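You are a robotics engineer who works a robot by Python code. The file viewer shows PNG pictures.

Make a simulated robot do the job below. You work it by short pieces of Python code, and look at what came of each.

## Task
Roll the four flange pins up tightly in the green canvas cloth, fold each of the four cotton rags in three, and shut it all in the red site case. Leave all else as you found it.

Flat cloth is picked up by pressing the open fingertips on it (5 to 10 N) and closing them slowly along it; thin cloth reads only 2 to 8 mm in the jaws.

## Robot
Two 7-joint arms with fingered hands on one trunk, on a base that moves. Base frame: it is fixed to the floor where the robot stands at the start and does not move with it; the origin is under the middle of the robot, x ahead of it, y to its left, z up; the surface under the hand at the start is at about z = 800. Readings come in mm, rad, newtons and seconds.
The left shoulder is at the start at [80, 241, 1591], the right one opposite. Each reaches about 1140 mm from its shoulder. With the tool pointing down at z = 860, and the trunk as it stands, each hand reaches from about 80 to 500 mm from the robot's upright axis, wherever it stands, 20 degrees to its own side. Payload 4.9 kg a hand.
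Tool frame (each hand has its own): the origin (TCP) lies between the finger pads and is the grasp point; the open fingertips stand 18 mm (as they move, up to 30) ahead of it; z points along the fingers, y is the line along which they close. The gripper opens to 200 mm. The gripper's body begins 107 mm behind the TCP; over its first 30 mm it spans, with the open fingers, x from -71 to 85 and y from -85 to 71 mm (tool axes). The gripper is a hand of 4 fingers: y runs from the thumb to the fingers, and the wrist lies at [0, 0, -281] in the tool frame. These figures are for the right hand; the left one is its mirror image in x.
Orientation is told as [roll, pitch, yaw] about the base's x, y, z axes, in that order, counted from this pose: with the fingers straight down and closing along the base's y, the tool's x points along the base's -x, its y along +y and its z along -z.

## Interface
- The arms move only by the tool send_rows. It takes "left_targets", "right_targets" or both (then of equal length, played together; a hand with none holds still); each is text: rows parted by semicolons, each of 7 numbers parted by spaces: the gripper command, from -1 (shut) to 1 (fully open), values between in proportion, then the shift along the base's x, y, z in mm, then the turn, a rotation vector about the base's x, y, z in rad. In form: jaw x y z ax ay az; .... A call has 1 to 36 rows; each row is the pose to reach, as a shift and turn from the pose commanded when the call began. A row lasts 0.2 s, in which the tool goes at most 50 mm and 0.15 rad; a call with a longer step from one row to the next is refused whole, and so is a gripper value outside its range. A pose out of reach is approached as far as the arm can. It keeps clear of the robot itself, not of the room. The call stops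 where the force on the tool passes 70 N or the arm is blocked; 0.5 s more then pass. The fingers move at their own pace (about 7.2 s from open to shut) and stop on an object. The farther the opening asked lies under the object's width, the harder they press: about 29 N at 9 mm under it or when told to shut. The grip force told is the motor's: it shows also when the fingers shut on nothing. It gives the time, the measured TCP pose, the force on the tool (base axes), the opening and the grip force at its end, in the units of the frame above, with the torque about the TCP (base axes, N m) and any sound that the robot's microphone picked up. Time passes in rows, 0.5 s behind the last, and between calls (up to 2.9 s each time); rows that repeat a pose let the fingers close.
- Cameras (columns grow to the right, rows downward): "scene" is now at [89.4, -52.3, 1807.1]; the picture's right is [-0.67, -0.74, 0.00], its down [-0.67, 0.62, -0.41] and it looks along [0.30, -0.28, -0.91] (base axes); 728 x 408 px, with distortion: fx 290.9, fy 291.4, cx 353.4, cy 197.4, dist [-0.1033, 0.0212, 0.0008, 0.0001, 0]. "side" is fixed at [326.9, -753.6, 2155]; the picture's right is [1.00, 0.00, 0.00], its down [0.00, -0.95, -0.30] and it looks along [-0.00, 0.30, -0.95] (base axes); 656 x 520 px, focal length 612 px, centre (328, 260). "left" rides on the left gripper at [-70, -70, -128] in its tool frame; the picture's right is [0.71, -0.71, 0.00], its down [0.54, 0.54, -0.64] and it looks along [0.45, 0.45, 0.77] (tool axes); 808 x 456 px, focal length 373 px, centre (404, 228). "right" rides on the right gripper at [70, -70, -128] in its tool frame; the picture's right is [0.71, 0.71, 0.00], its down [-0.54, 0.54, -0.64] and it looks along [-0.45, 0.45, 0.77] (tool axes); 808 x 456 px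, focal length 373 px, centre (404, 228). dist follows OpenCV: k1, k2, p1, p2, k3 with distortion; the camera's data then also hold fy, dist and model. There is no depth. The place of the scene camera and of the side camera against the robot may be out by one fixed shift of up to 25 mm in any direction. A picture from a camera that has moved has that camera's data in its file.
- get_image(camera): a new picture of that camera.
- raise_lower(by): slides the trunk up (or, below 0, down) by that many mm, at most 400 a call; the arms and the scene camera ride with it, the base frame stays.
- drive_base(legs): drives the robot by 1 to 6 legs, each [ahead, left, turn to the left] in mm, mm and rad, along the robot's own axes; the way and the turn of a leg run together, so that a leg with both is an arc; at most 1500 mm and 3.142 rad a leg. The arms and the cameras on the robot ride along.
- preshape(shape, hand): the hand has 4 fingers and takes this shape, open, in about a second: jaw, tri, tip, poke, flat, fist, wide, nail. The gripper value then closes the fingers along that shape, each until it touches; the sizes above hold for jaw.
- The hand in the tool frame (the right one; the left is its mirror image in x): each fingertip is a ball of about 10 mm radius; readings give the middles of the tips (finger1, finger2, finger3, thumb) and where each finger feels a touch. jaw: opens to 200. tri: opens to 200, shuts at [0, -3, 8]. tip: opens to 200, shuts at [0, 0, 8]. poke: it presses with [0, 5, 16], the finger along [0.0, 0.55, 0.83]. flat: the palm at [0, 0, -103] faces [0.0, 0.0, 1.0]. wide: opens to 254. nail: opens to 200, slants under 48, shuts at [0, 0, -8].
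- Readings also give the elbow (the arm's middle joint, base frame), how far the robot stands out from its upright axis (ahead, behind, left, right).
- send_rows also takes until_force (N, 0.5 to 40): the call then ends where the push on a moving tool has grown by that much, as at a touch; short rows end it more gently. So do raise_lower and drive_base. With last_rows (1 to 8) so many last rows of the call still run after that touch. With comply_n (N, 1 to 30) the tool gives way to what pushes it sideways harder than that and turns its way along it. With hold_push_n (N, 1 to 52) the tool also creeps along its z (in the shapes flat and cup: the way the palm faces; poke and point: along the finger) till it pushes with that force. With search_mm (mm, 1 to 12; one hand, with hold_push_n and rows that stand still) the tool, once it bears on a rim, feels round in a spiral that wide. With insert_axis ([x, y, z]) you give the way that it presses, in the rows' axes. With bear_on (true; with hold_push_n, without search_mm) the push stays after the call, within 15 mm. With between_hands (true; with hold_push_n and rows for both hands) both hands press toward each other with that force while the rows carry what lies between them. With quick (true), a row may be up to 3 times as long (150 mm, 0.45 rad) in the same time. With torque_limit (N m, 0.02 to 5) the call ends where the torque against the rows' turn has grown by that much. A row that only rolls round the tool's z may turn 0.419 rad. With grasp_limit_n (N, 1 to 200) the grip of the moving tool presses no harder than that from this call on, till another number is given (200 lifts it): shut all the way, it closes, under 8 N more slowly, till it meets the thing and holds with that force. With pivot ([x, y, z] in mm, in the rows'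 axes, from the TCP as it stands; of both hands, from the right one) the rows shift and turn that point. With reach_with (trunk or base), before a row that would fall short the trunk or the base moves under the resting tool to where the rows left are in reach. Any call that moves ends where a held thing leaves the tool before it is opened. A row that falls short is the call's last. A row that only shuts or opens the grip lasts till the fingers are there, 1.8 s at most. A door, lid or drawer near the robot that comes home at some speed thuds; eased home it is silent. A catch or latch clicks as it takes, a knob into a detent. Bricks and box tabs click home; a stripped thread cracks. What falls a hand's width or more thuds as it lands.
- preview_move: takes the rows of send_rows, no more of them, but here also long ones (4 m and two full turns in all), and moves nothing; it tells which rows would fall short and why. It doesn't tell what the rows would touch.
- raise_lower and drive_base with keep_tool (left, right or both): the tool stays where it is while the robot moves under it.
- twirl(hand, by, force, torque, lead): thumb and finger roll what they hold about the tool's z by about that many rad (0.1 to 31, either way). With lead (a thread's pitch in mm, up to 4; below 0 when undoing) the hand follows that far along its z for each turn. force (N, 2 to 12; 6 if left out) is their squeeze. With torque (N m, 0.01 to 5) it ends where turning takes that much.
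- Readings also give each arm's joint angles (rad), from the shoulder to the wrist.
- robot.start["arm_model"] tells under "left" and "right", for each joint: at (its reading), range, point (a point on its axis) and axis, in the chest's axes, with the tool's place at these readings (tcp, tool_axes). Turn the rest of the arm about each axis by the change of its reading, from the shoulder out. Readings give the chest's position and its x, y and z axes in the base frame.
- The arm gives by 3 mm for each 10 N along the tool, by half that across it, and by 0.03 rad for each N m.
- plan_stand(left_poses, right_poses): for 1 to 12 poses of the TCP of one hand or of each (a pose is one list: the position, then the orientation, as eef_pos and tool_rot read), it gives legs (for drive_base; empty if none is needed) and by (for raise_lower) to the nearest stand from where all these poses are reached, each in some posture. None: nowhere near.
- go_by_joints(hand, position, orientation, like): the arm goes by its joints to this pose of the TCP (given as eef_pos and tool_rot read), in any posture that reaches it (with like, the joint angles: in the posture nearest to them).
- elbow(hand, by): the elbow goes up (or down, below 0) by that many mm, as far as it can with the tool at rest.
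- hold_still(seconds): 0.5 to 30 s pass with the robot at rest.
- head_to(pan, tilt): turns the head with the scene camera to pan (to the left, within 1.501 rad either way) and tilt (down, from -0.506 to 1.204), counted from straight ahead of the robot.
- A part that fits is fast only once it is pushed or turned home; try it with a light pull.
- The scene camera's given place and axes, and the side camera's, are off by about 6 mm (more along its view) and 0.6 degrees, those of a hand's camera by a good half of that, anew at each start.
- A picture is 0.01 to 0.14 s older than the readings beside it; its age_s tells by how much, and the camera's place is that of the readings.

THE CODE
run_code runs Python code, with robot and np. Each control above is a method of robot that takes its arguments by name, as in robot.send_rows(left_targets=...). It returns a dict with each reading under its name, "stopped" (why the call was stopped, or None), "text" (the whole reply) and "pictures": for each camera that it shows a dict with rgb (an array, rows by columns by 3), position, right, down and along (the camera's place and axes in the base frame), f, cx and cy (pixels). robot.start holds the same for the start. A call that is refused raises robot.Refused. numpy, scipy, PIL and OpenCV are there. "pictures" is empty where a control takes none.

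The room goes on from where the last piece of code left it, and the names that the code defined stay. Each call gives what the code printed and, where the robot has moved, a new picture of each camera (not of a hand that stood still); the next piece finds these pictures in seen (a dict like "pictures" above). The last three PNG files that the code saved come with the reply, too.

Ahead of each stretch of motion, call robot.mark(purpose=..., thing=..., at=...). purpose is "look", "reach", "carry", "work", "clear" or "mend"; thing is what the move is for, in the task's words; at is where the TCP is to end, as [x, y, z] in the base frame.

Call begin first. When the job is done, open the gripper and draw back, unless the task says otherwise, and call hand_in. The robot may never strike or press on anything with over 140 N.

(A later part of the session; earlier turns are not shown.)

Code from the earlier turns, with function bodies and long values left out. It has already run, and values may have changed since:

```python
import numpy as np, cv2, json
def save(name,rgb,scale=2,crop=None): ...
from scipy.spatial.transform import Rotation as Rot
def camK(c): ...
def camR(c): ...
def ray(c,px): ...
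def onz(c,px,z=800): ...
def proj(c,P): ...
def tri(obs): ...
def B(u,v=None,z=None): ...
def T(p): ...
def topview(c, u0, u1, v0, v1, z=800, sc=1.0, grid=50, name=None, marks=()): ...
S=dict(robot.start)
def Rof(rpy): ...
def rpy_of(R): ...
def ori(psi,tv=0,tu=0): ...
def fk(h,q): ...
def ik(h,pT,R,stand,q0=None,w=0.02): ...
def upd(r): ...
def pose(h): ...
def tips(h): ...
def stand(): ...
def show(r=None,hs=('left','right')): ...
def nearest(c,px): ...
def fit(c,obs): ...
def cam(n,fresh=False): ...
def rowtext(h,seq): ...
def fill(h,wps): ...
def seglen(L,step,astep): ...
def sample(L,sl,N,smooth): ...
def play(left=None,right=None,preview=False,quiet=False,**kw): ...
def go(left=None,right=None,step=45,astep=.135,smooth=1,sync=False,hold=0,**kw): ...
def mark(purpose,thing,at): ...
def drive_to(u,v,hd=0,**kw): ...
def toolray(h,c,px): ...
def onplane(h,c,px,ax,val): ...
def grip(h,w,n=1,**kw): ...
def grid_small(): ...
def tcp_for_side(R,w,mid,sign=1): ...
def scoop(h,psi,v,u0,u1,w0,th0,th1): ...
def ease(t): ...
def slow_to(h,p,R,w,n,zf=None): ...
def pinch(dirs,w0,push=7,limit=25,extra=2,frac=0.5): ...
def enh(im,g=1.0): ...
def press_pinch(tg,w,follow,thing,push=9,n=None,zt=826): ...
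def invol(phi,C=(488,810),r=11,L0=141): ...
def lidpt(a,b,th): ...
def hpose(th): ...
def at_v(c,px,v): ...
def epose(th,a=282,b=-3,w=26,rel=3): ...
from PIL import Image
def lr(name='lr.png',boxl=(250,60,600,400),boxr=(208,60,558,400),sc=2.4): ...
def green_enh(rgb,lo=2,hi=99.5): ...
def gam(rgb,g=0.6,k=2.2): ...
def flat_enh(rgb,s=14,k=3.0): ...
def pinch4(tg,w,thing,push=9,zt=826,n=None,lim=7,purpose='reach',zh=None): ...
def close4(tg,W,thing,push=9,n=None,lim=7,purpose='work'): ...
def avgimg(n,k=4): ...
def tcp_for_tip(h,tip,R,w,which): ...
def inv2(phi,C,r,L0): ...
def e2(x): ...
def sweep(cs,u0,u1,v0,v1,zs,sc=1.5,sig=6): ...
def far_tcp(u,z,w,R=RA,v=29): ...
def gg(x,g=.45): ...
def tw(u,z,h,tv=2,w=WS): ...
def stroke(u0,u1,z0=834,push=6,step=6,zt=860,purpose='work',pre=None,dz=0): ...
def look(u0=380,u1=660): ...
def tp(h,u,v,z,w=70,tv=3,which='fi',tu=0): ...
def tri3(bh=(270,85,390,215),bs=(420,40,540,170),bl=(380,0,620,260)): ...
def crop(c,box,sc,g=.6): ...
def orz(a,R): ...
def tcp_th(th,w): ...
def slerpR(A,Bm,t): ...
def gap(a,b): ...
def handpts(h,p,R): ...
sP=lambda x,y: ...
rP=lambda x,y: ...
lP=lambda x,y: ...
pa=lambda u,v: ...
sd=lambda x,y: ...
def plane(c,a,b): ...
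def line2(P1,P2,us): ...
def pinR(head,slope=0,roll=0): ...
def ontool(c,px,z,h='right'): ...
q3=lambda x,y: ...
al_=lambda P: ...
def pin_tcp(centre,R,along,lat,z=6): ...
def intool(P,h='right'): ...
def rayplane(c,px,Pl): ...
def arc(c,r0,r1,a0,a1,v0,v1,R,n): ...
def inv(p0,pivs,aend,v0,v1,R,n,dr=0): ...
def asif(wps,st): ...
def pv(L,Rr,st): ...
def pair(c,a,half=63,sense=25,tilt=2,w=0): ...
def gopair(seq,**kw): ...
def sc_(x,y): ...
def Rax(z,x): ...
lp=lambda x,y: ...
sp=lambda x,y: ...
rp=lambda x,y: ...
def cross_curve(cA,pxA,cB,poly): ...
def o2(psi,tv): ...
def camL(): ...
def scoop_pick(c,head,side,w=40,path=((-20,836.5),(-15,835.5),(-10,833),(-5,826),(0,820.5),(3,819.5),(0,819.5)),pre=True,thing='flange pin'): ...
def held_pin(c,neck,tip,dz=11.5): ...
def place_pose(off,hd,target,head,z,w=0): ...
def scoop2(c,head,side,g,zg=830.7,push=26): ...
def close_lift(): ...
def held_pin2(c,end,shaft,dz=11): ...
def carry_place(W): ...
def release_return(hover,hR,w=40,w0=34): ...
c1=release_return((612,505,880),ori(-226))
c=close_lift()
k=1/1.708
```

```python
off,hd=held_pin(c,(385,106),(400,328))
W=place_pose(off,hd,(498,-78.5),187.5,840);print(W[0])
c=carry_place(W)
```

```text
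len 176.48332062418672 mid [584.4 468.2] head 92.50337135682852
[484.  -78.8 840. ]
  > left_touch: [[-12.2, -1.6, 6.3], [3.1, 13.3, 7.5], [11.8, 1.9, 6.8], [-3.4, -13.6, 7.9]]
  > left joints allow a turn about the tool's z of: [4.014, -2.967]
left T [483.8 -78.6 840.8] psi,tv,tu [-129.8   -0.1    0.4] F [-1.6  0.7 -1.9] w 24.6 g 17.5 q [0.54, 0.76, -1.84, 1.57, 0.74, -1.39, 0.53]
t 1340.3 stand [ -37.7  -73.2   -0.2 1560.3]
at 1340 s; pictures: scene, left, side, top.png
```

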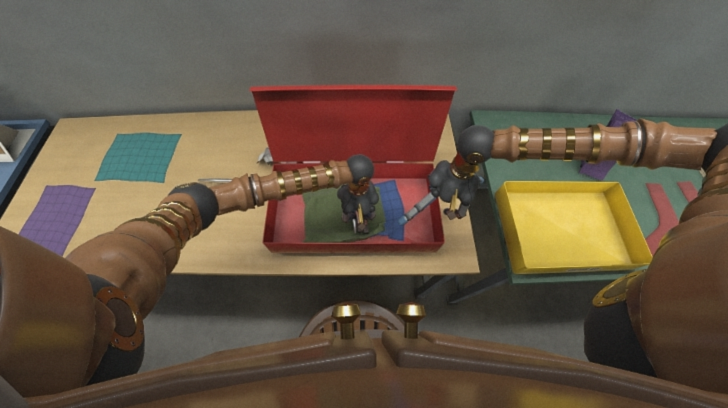

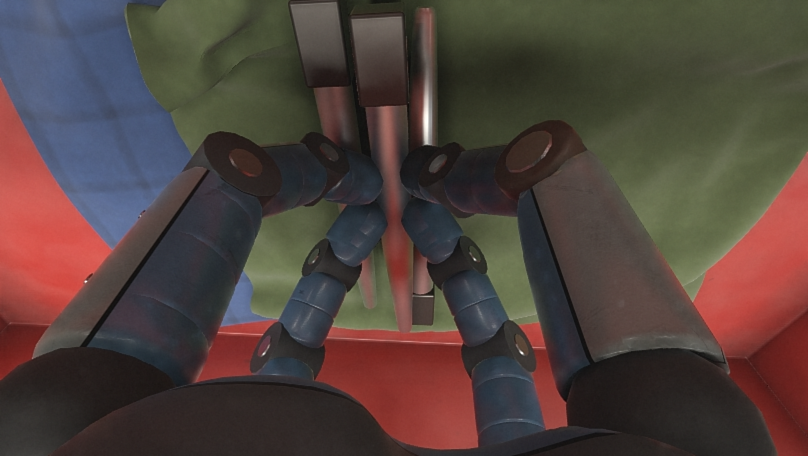

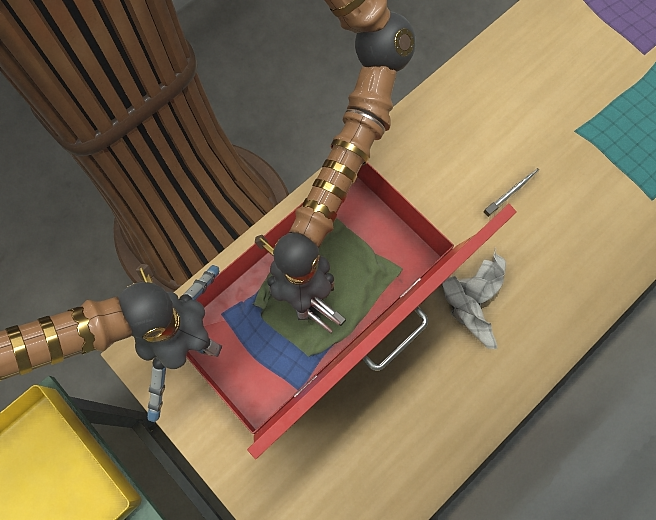

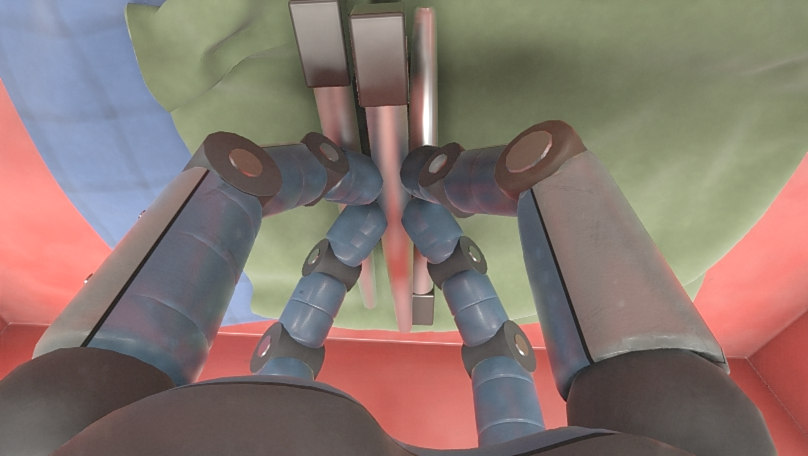

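```python
c1=release_return((635,475,870),ori(-225.5),w=44)
c=camL()
Image.fromarray(np.vstack([cv2.resize(gg(c1['rgb'],.6),(1380,779)),gg(topview(c,575,685,360,590,z=808,sc=6,grid=10),.8)])).save('top.png')
```

```text
> left joints allow a turn about the tool's z of: [0.698, -5.236]
left T [635.5 474.1 869.2] psi,tv,tu [134.4  -0.1  -0.1] F [-2.   0.8 -0.4] w 44.7 g 0.0 q [1.0, 1.23, -2.09, 1.08, 1.48, -0.96, -2.17]
t 1348.3 stand [ -37.7  -73.2   -0.2 1560.5]
at 1348 s; pictures: scene, left, side, top.png
```

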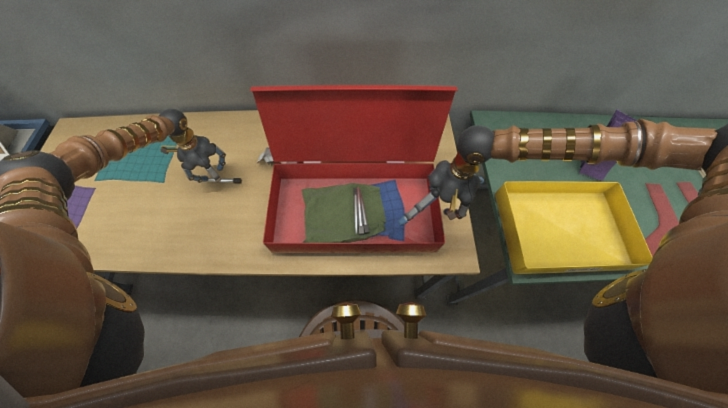

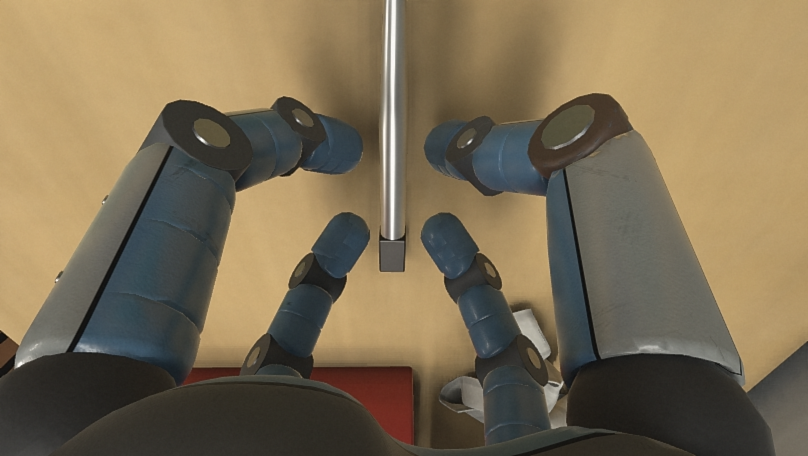

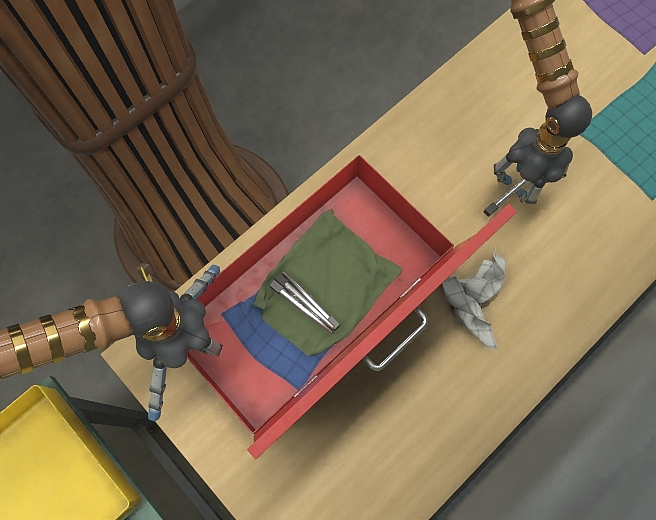

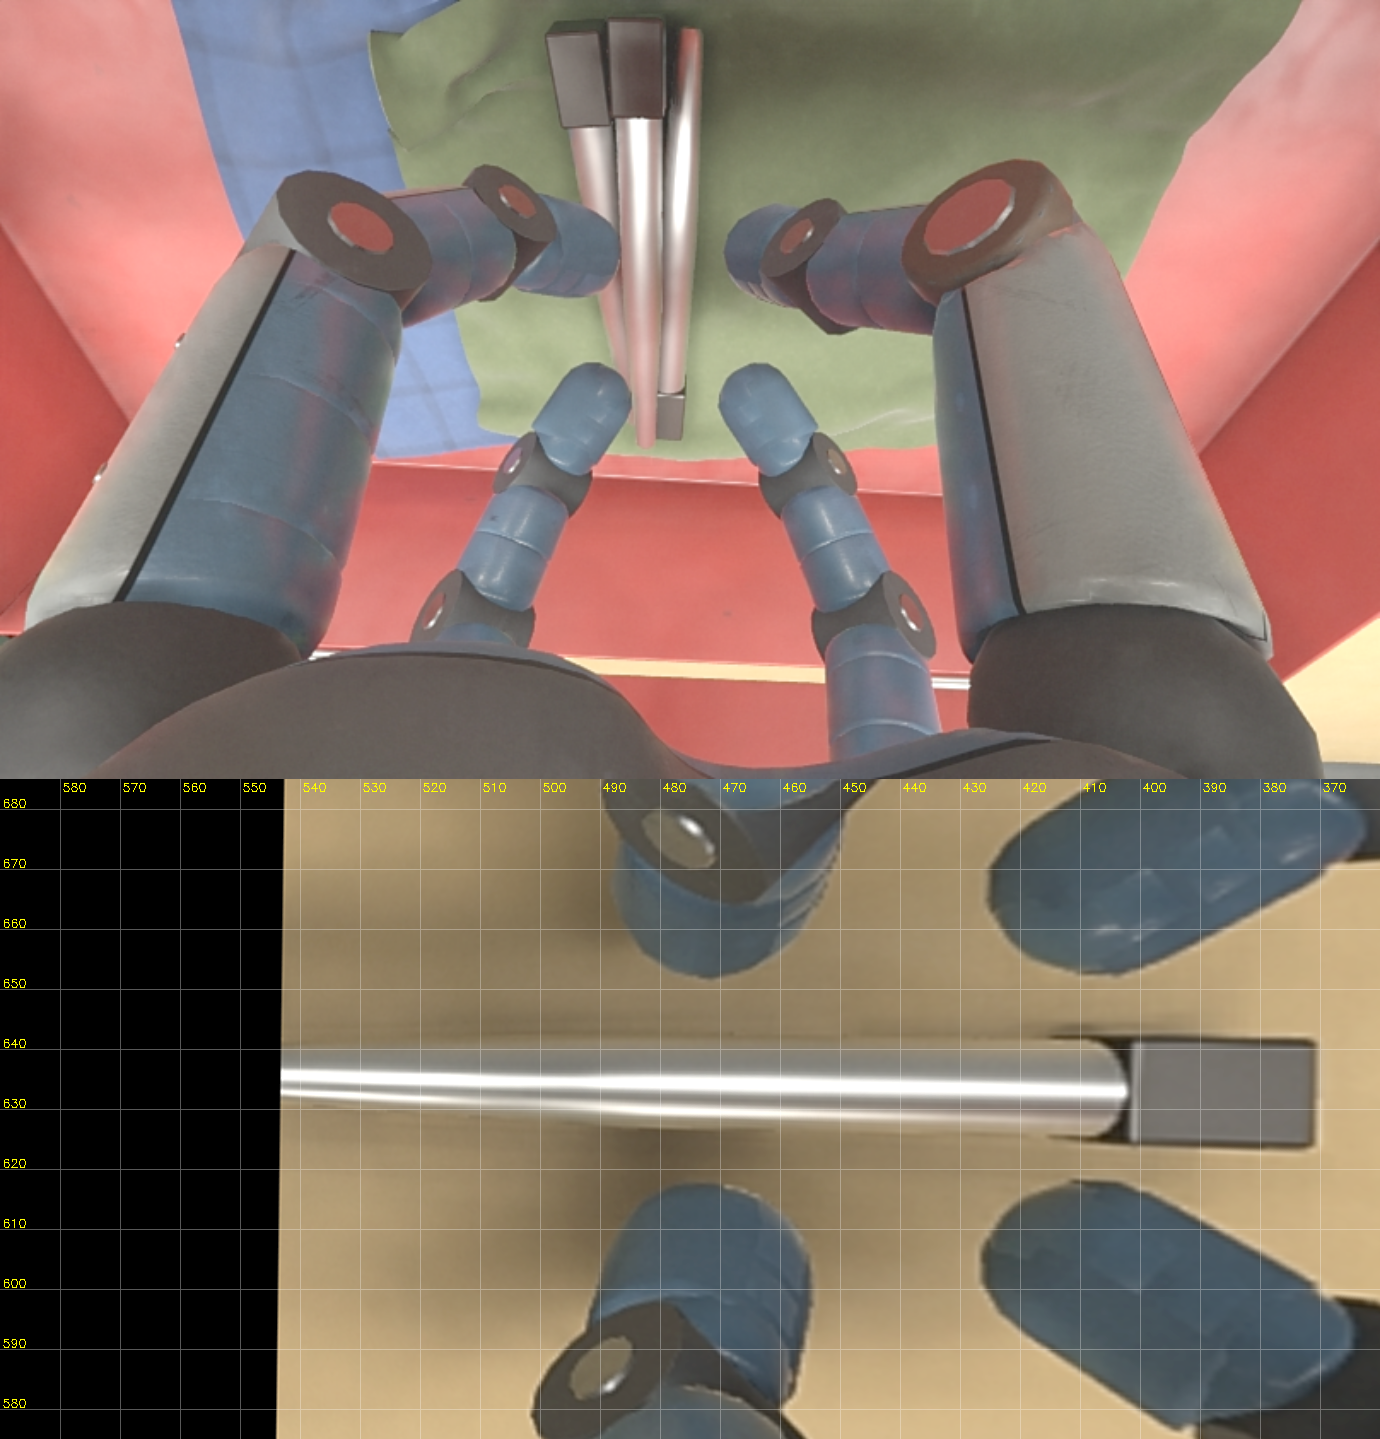

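```python
for nm,px,z in [('P2 tip',(692*k,30*k),811),('P2 mid edge',(699*k,200*k),814),('P2 head end',(671*k,440*k),823.5),('P1 head end',(576*k,35*k),823.5),('P3 head end',(637*k,20*k),823.5),('P3 tip',(646*k,446*k),826)]: print(nm,T(onz(c1,px,z)))
R=ori(-225.7);mark('reach','flange pin',[634.3,459,819.5])
go(left=[((634.3,459,838),R,42),((634.3,459,819.5),R,42)],step=14,quiet=True)
c=close_lift()
```

```text
P2 tip [408.8 -73.2 811. ]
P2 mid edge [465.7 -64.3 814. ]
P2 head end [586.3 -64.5 823.5]
P1 head end [ 411.  -110.   823.5]
P3 head end [405.2 -91.1 823.5]
P3 tip [589.1 -76.6 826. ]
  > left_mean force: [-0.43, 1.11, -3.11]
  > left_touch: [[-11.8, -1.9, 8.3], [2.5, 13.5, 7.4], [12.0, 1.8, 8.6], [-4.8, -15.0, 8.1]]
  > right_mean force: [0.29, -0.44, -1.03]
  > left joints allow a turn about the tool's z of: [0.873, -5.236]
left T [625.5 443.9 877.3] psi,tv,tu [134.4  -0.1  -0.1] F [-1.2  0.5 -3.2] w 23.9 g 18.1 q [1.02, 1.25, -2.11, 1.2, 1.43, -0.96, -2.06]
t 1355.3 stand [ -37.7  -73.2   -0.2 1561.1]
[[612.4 453.5 871.3]
 [611.8 433.7 871.4]
 [638.9 432.7 871.6]
 [638.8 457.6 872. ]]
at 1355 s; pictures: scene, left, side, top.png
```

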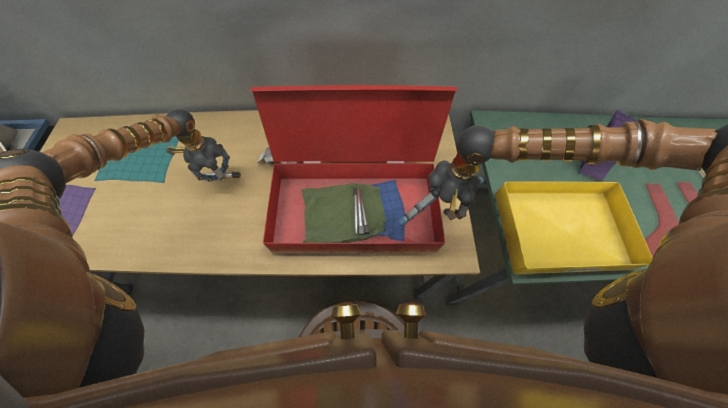

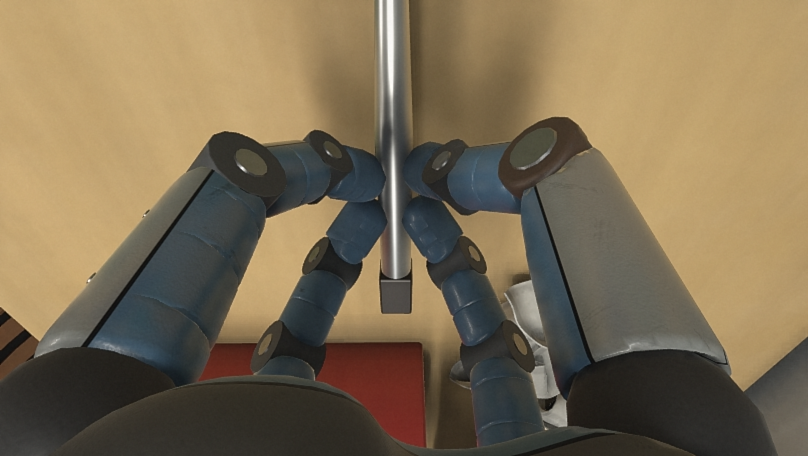

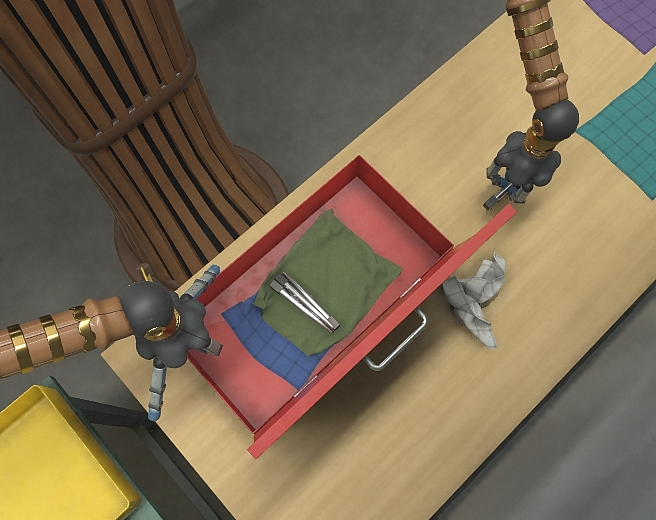

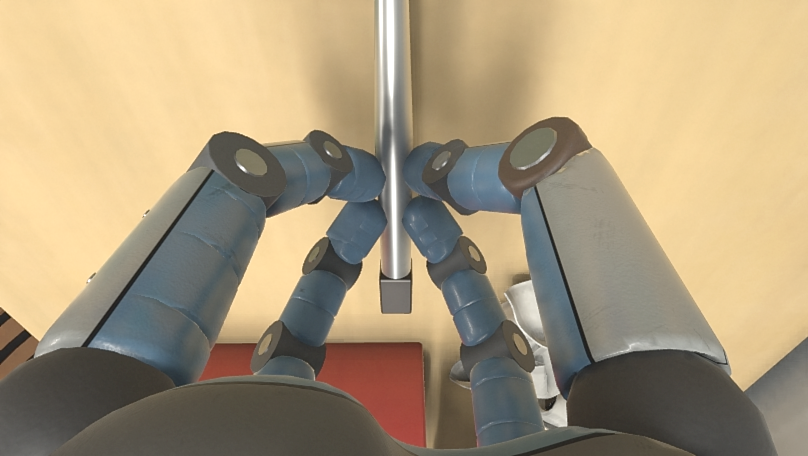

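```python
off,hd=held_pin2(c,(396,313),(392,5))
W=place_pose(off,hd,(497,-51.5),4.5,839.5);print(W[0])
c=carry_place(W)
```

```text
mid [625.3 460.2] head -89.8894384804104
[513.3 -50.1 839.5]
  > left_touch: [[-11.8, -2.5, 7.2], [3.3, 13.1, 8.2], [12.0, 2.0, 7.9], [-4.4, -13.4, 8.0]]
  > left joints allow a turn about the tool's z of: [3.84, -3.142]
left T [513.6 -49.5 839.3] psi,tv,tu [-131.    -0.1    0.3] F [-1.3  0.2 -1.9] w 24.4 g 18.3 q [0.56, 0.81, -1.85, 1.53, 0.79, -1.34, 0.46]
t 1362.4 stand [ -37.7  -73.2   -0.2 1560.3]
at 1362 s; pictures: scene, left, side, top.png
```

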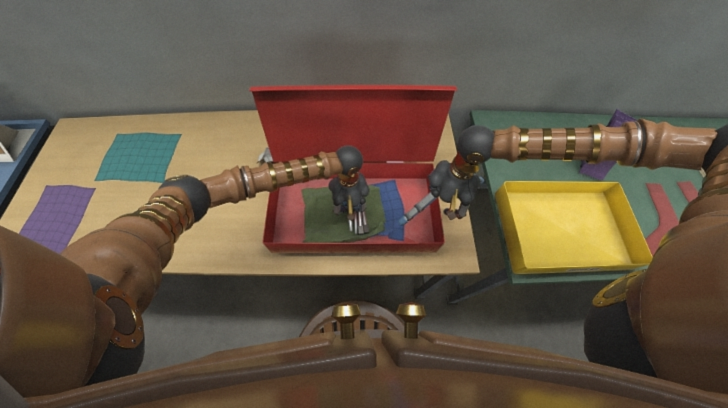

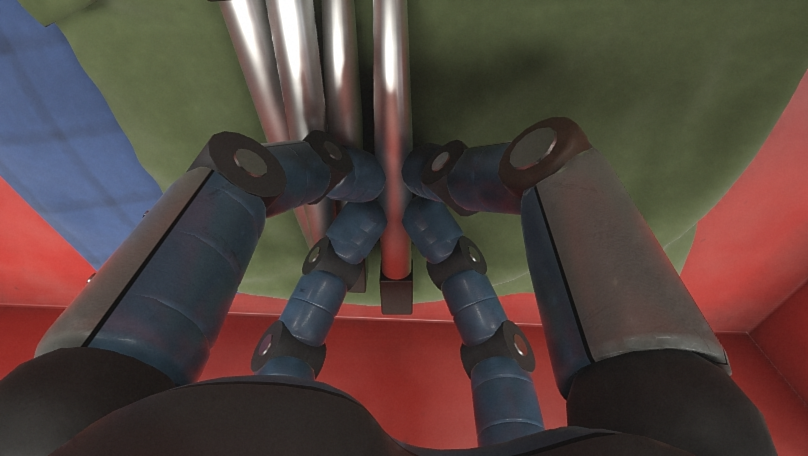

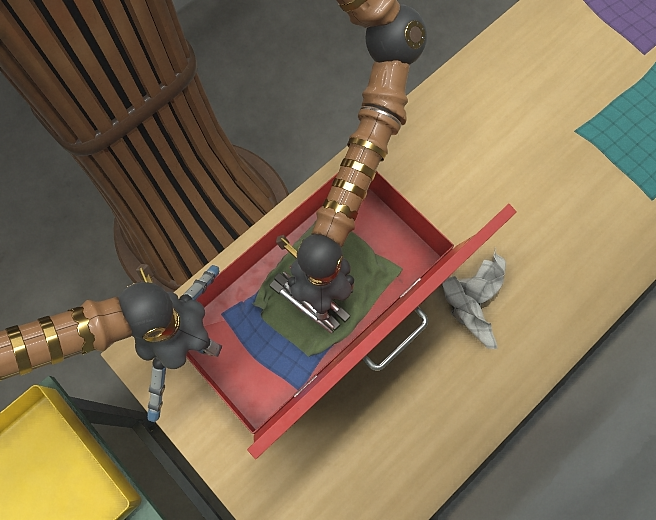

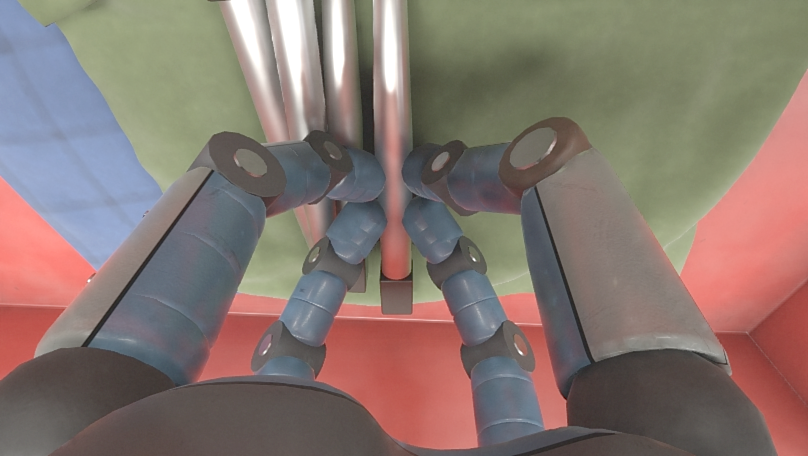

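```python
p,R=pose('left');p=T(p)
mark('clear','flange pin',[495,175,965])
play(left=[(p,R,34)]*3,quiet=True)
go(left=[(p+[0,0,25],R,34),(p+[-10,25,90],R,50),((495,100,965),ori(-185),90),((495,175,965),ori(-225),110)],right=[((460,-300,1000),ori(-65),40),((490,-215,960),ori(-67),40)],step=35,quiet=True)
RP=ori(-67)@Rot.from_euler('y',-3,degrees=True).as_matrix()
print(T(RP@np.array([146,0,-12.])),T(RP@np.array([-146,0,-12.])))
mark('reach','blue cotton rag',[497,-201,823])
go(right=[((497,-201,935),RP,40)],step=20,hold=1)
cs={n:avgimg(n,3) for n in ['side','right','left']}
c=camL();cs['left']=c
ims=[gg(topview(cs[n],370,640,-370,40,z=807,sc=2.2,grid=20),.6) for n in cs]
Image.fromarray(np.vstack([np.hstack(ims[:2]),np.hstack([ims[2],cv2.resize(gg(c['rgb'],.6),ims[2].shape[1::-1])])])).save('top.png')
```

```text
[-57.2 134.8   4.3] [  56.7 -133.6   19.6]
  > right joints allow a turn about the tool's z of: [2.967, -4.363]
right T [ 496.9 -201.3  934.4] psi,tv,tu [-67.1  -1.4  -2.7] F [-0.4  0.7 -1.1] w 38.9 g 0.1 q [0.7, 1.22, -2.12, 1.87, 1.0, -1.24, 1.0]
t 1369.8 stand [ -37.7  -73.2   -0.2 1560.6]
at 1370 s; pictures: scene, right, left, side, top.png
```

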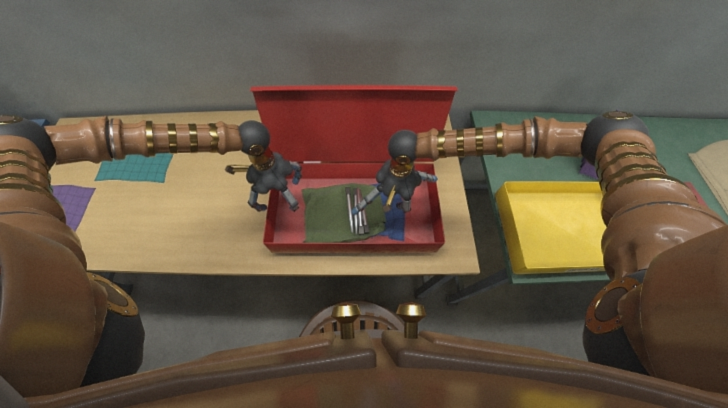

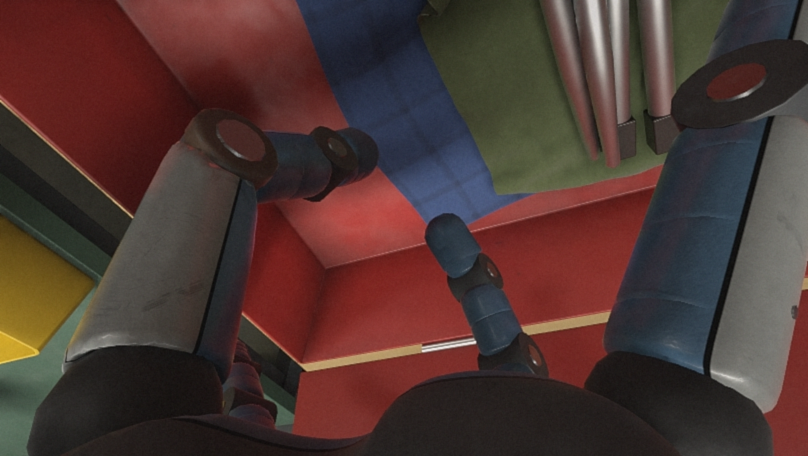

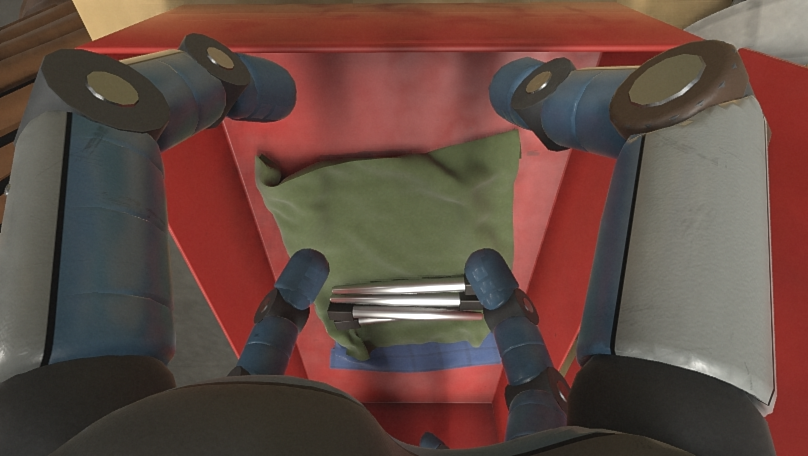

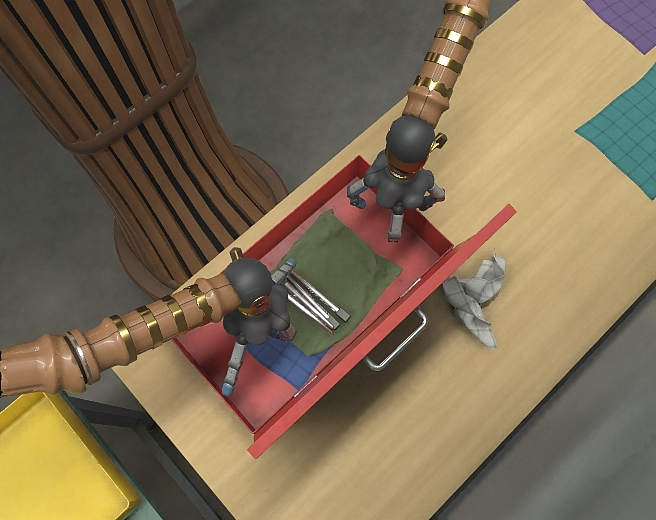

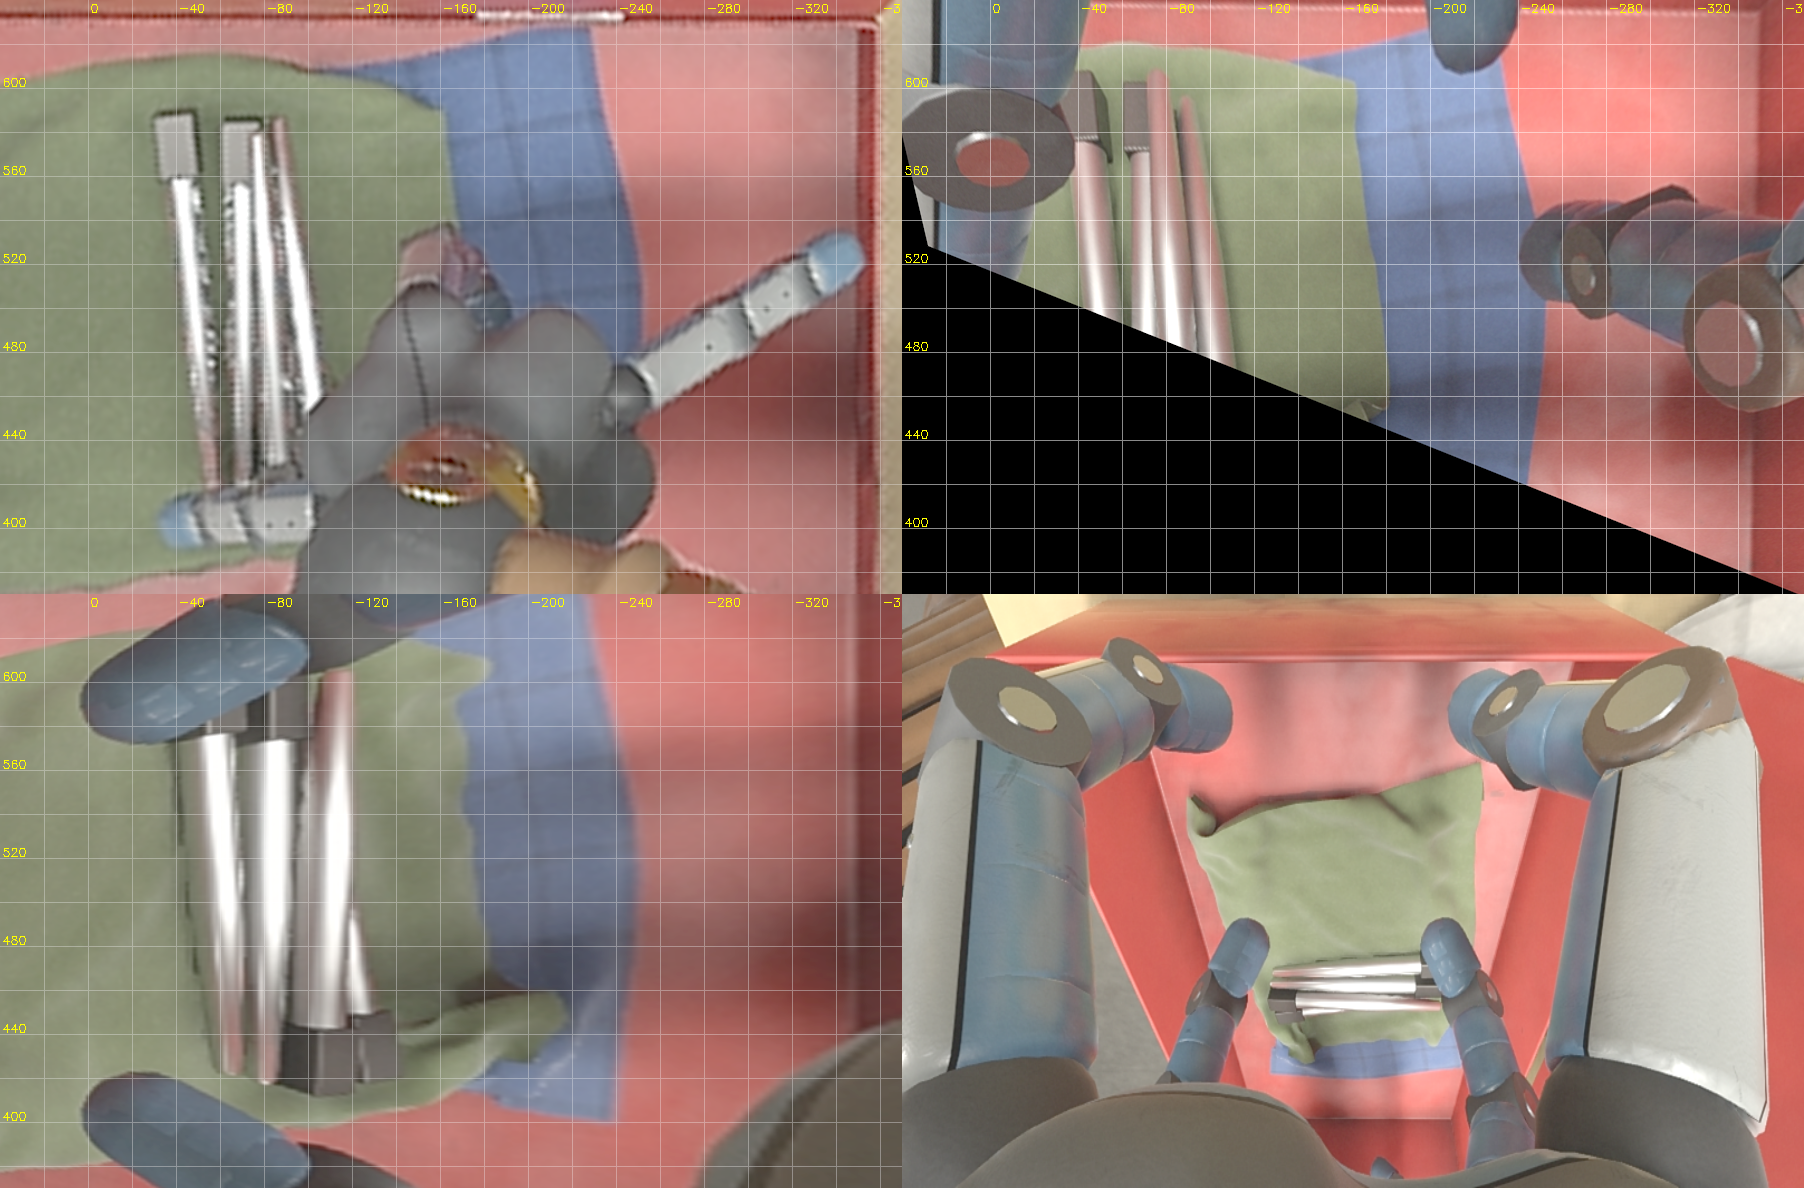

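```python
RP=ori(-67)@Rot.from_euler('y',3,degrees=True).as_matrix()
print(T(RP@np.array([146,0,-12.])),T(RP@np.array([-146,0,-12.])))
r=go(right=[((497,-199,915),RP,40),((497,-199,846),RP,40)],step=14,quiet=True)
print(T(S['right_force']),S.get('right_touch'))
r=press_pinch({'right':((497,-199),RP,(0,0))},40,0,'blue cotton rag',push=9,zt=830)
c=cam('right',True);Image.fromarray(gg(c['rgb'],.5)).resize((1616,912)).save('top.png')
```

```text
[-56.7 133.6  19.6] [  57.2 -134.8    4.3]
[-0.2 -0.6 -0.6] [None, [-7.3, 60.3, 19.2], None, None]
{'right': (np.float64(823.1), np.float64(6.8))}
  > left_mean force: [-1.49, 1.45, -0.59]
  > right_mean force: [-3.73, 1.9, 8.7]
  > right_touch: [[124.0, -1.7, 6.8], -, [-118.9, -1.1, 13.6], -]
  > right joints allow a turn about the tool's z of: [2.967, -4.014]
right T [ 496.4 -198.5  823.1] psi,tv,tu [-67.    1.4   2.9] F [-2.6 -1.1  8.1] w 2.3 g 7.3 q [0.7, 1.06, -2.18, 1.62, 1.0, -1.03, 0.82]
t 1380.8 stand [ -37.7  -73.2   -0.2 1560.6]
right [[128.2, -0.3, 1.2], [0.3, -1.9, 7.3], [-119.3, -0.9, 4.4], [0.7, -17.0, 8.6]]
at 1381 s; pictures: scene, right, side, top.png
```

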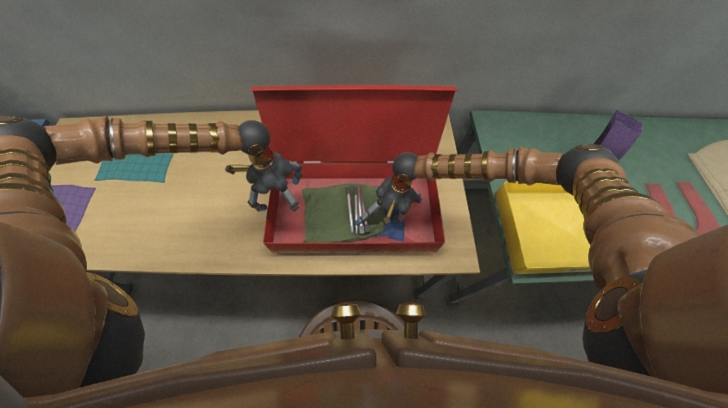

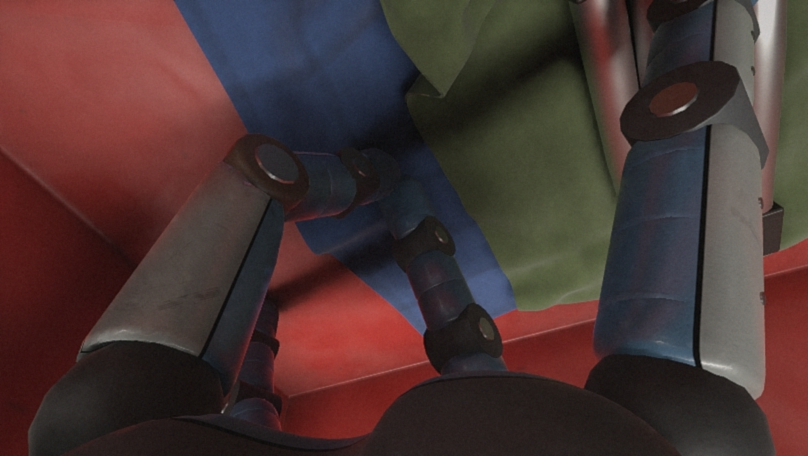

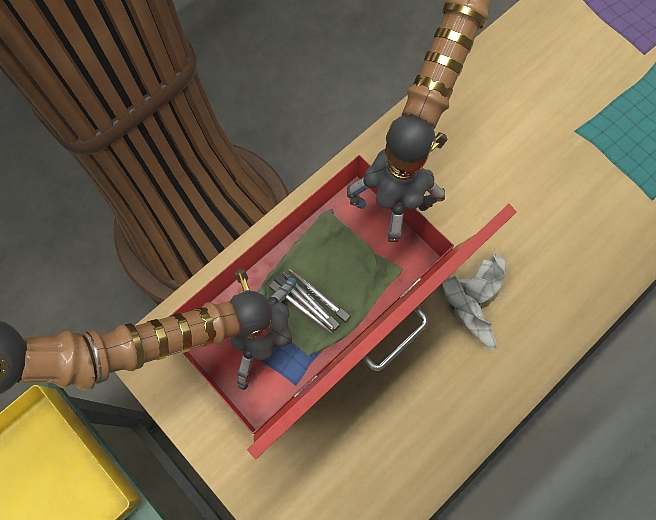

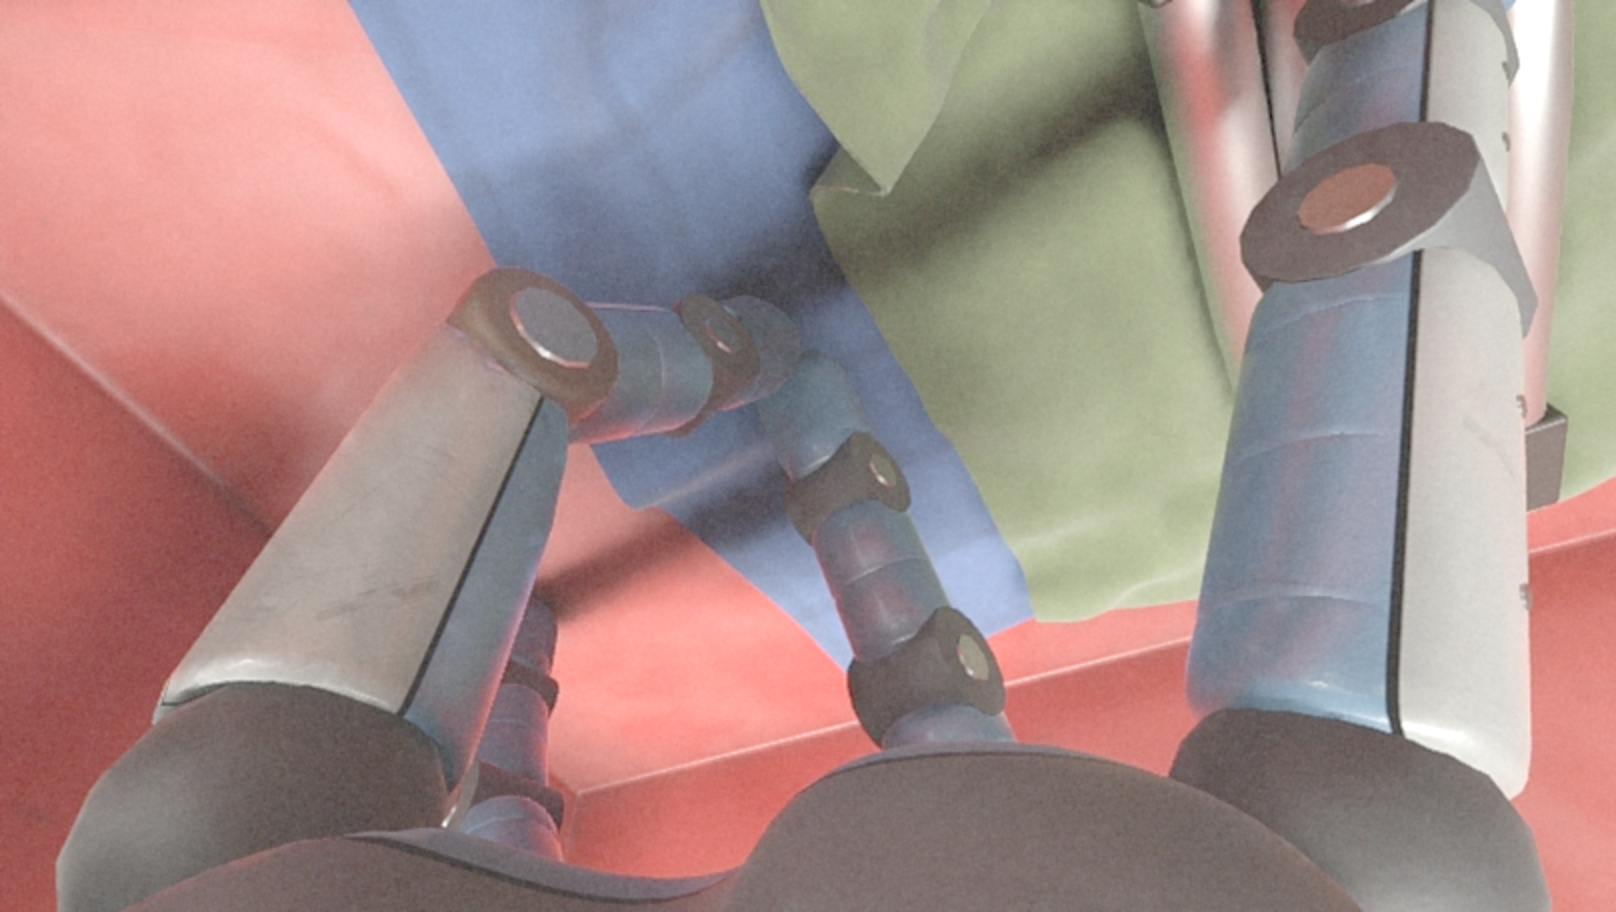

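```python
mark('mend','blue cotton rag',[497,-214,823])
RP=ori(-130)
p,R=pose('right');p=T(p)
go(right=[(p+[0,2,14],R,20),(p+[0,3,45],ori(-80),45),((497,-205,868),ori(-115),52),((497,-214,856),RP,52)],step=16,astep=.14,hold=1,grasp_limit_n=7)
t=tips('right');print(t)
cs={n:avgimg(n,3) for n in ['side','right']}
ims=[gg(topview(cs[n],370,640,-300,-40,z=806,sc=3,grid=20,marks=t),.55) for n in cs]
Image.fromarray(np.hstack(ims)).save('top.png')
```

```text
> right joints allow a turn about the tool's z of: [1.92, -5.236]
right T [ 497.6 -213.9  852.1] psi,tv,tu [-129.8    0.2   -0.4] F [ 0.6 -0.1 -0.2] w 51.4 g 0.0 q [0.86, 0.9, -2.02, 1.7, 0.82, -1.31, 1.8]
t 1384.0 stand [ -37.7  -73.2   -0.2 1560.3]
[[ 591.  -101.7  864.4]
 [ 524.4 -236.5  844.2]
 [ 409.3 -321.4  859.7]
 [ 469.8 -190.7  844. ]]
at 1384 s; pictures: scene, right, side, top.png
```

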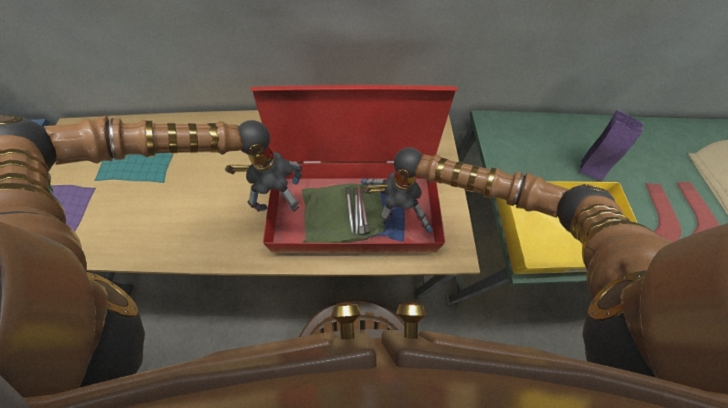

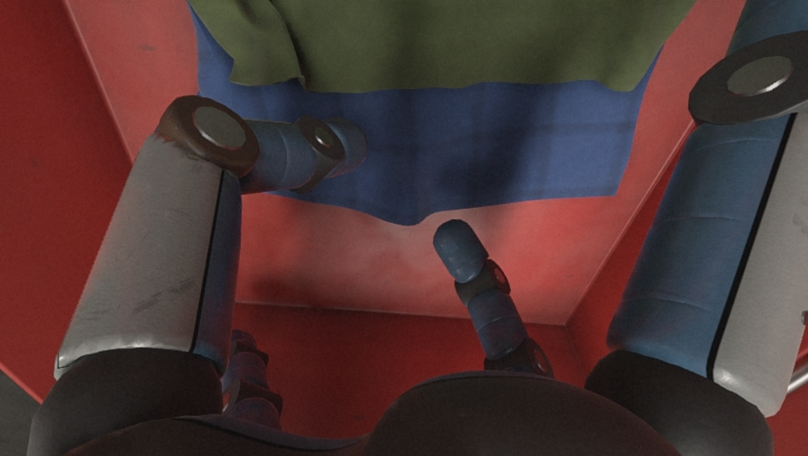

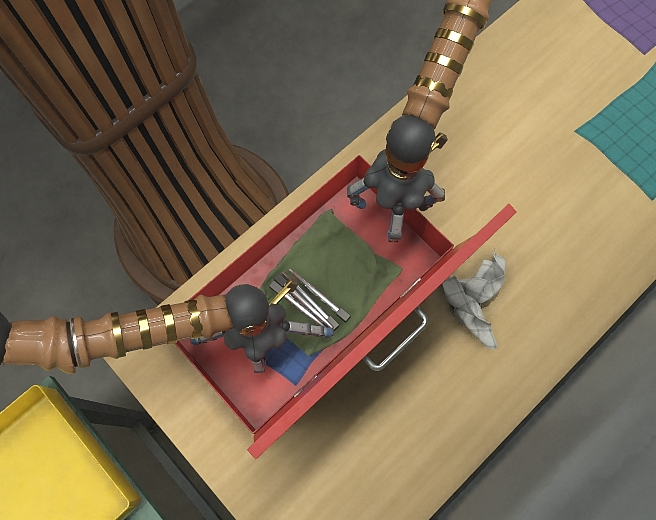

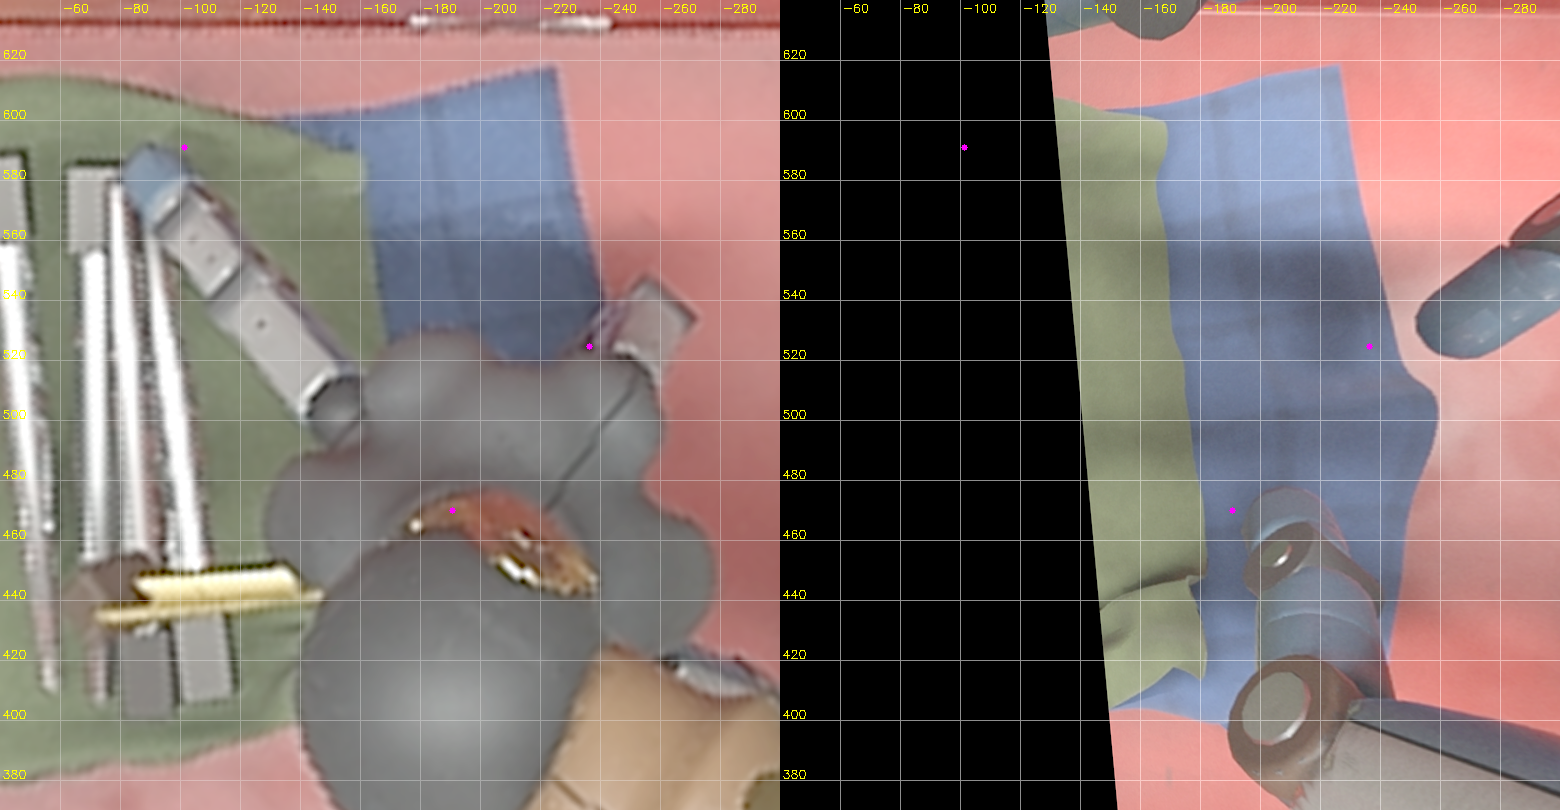

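```python
import inspect
print(stand(), tips('right'))
```

```text
(np.float64(-37.74143980982824), np.float64(-73.20507988576415), np.float64(-0.18253920072750596), 1560.3) [[ 591.  -101.7  864.4]
 [ 524.4 -236.5  844.2]
 [ 409.3 -321.4  859.7]
 [ 469.8 -190.7  844. ]]
at 1384 s; pictures: none, as the robot has not moved
```

```python
cs=cam('scene',True);cr=cam('right',True);cl=camL();cd=cam('side',True)
Image.fromarray(gg(cr['rgb'],.6)).resize((1616,912)).save('a.png')
Image.fromarray(gg(cl['rgb'],.6)).resize((1616,912)).save('b.png')
t=topview(cs,300,700,-400,260,z=806,sc=2.2);Image.fromarray(gg(t,.6)).save('c.png')
```

```text
at 1384 s; pictures: a.png, b.png, c.png
```

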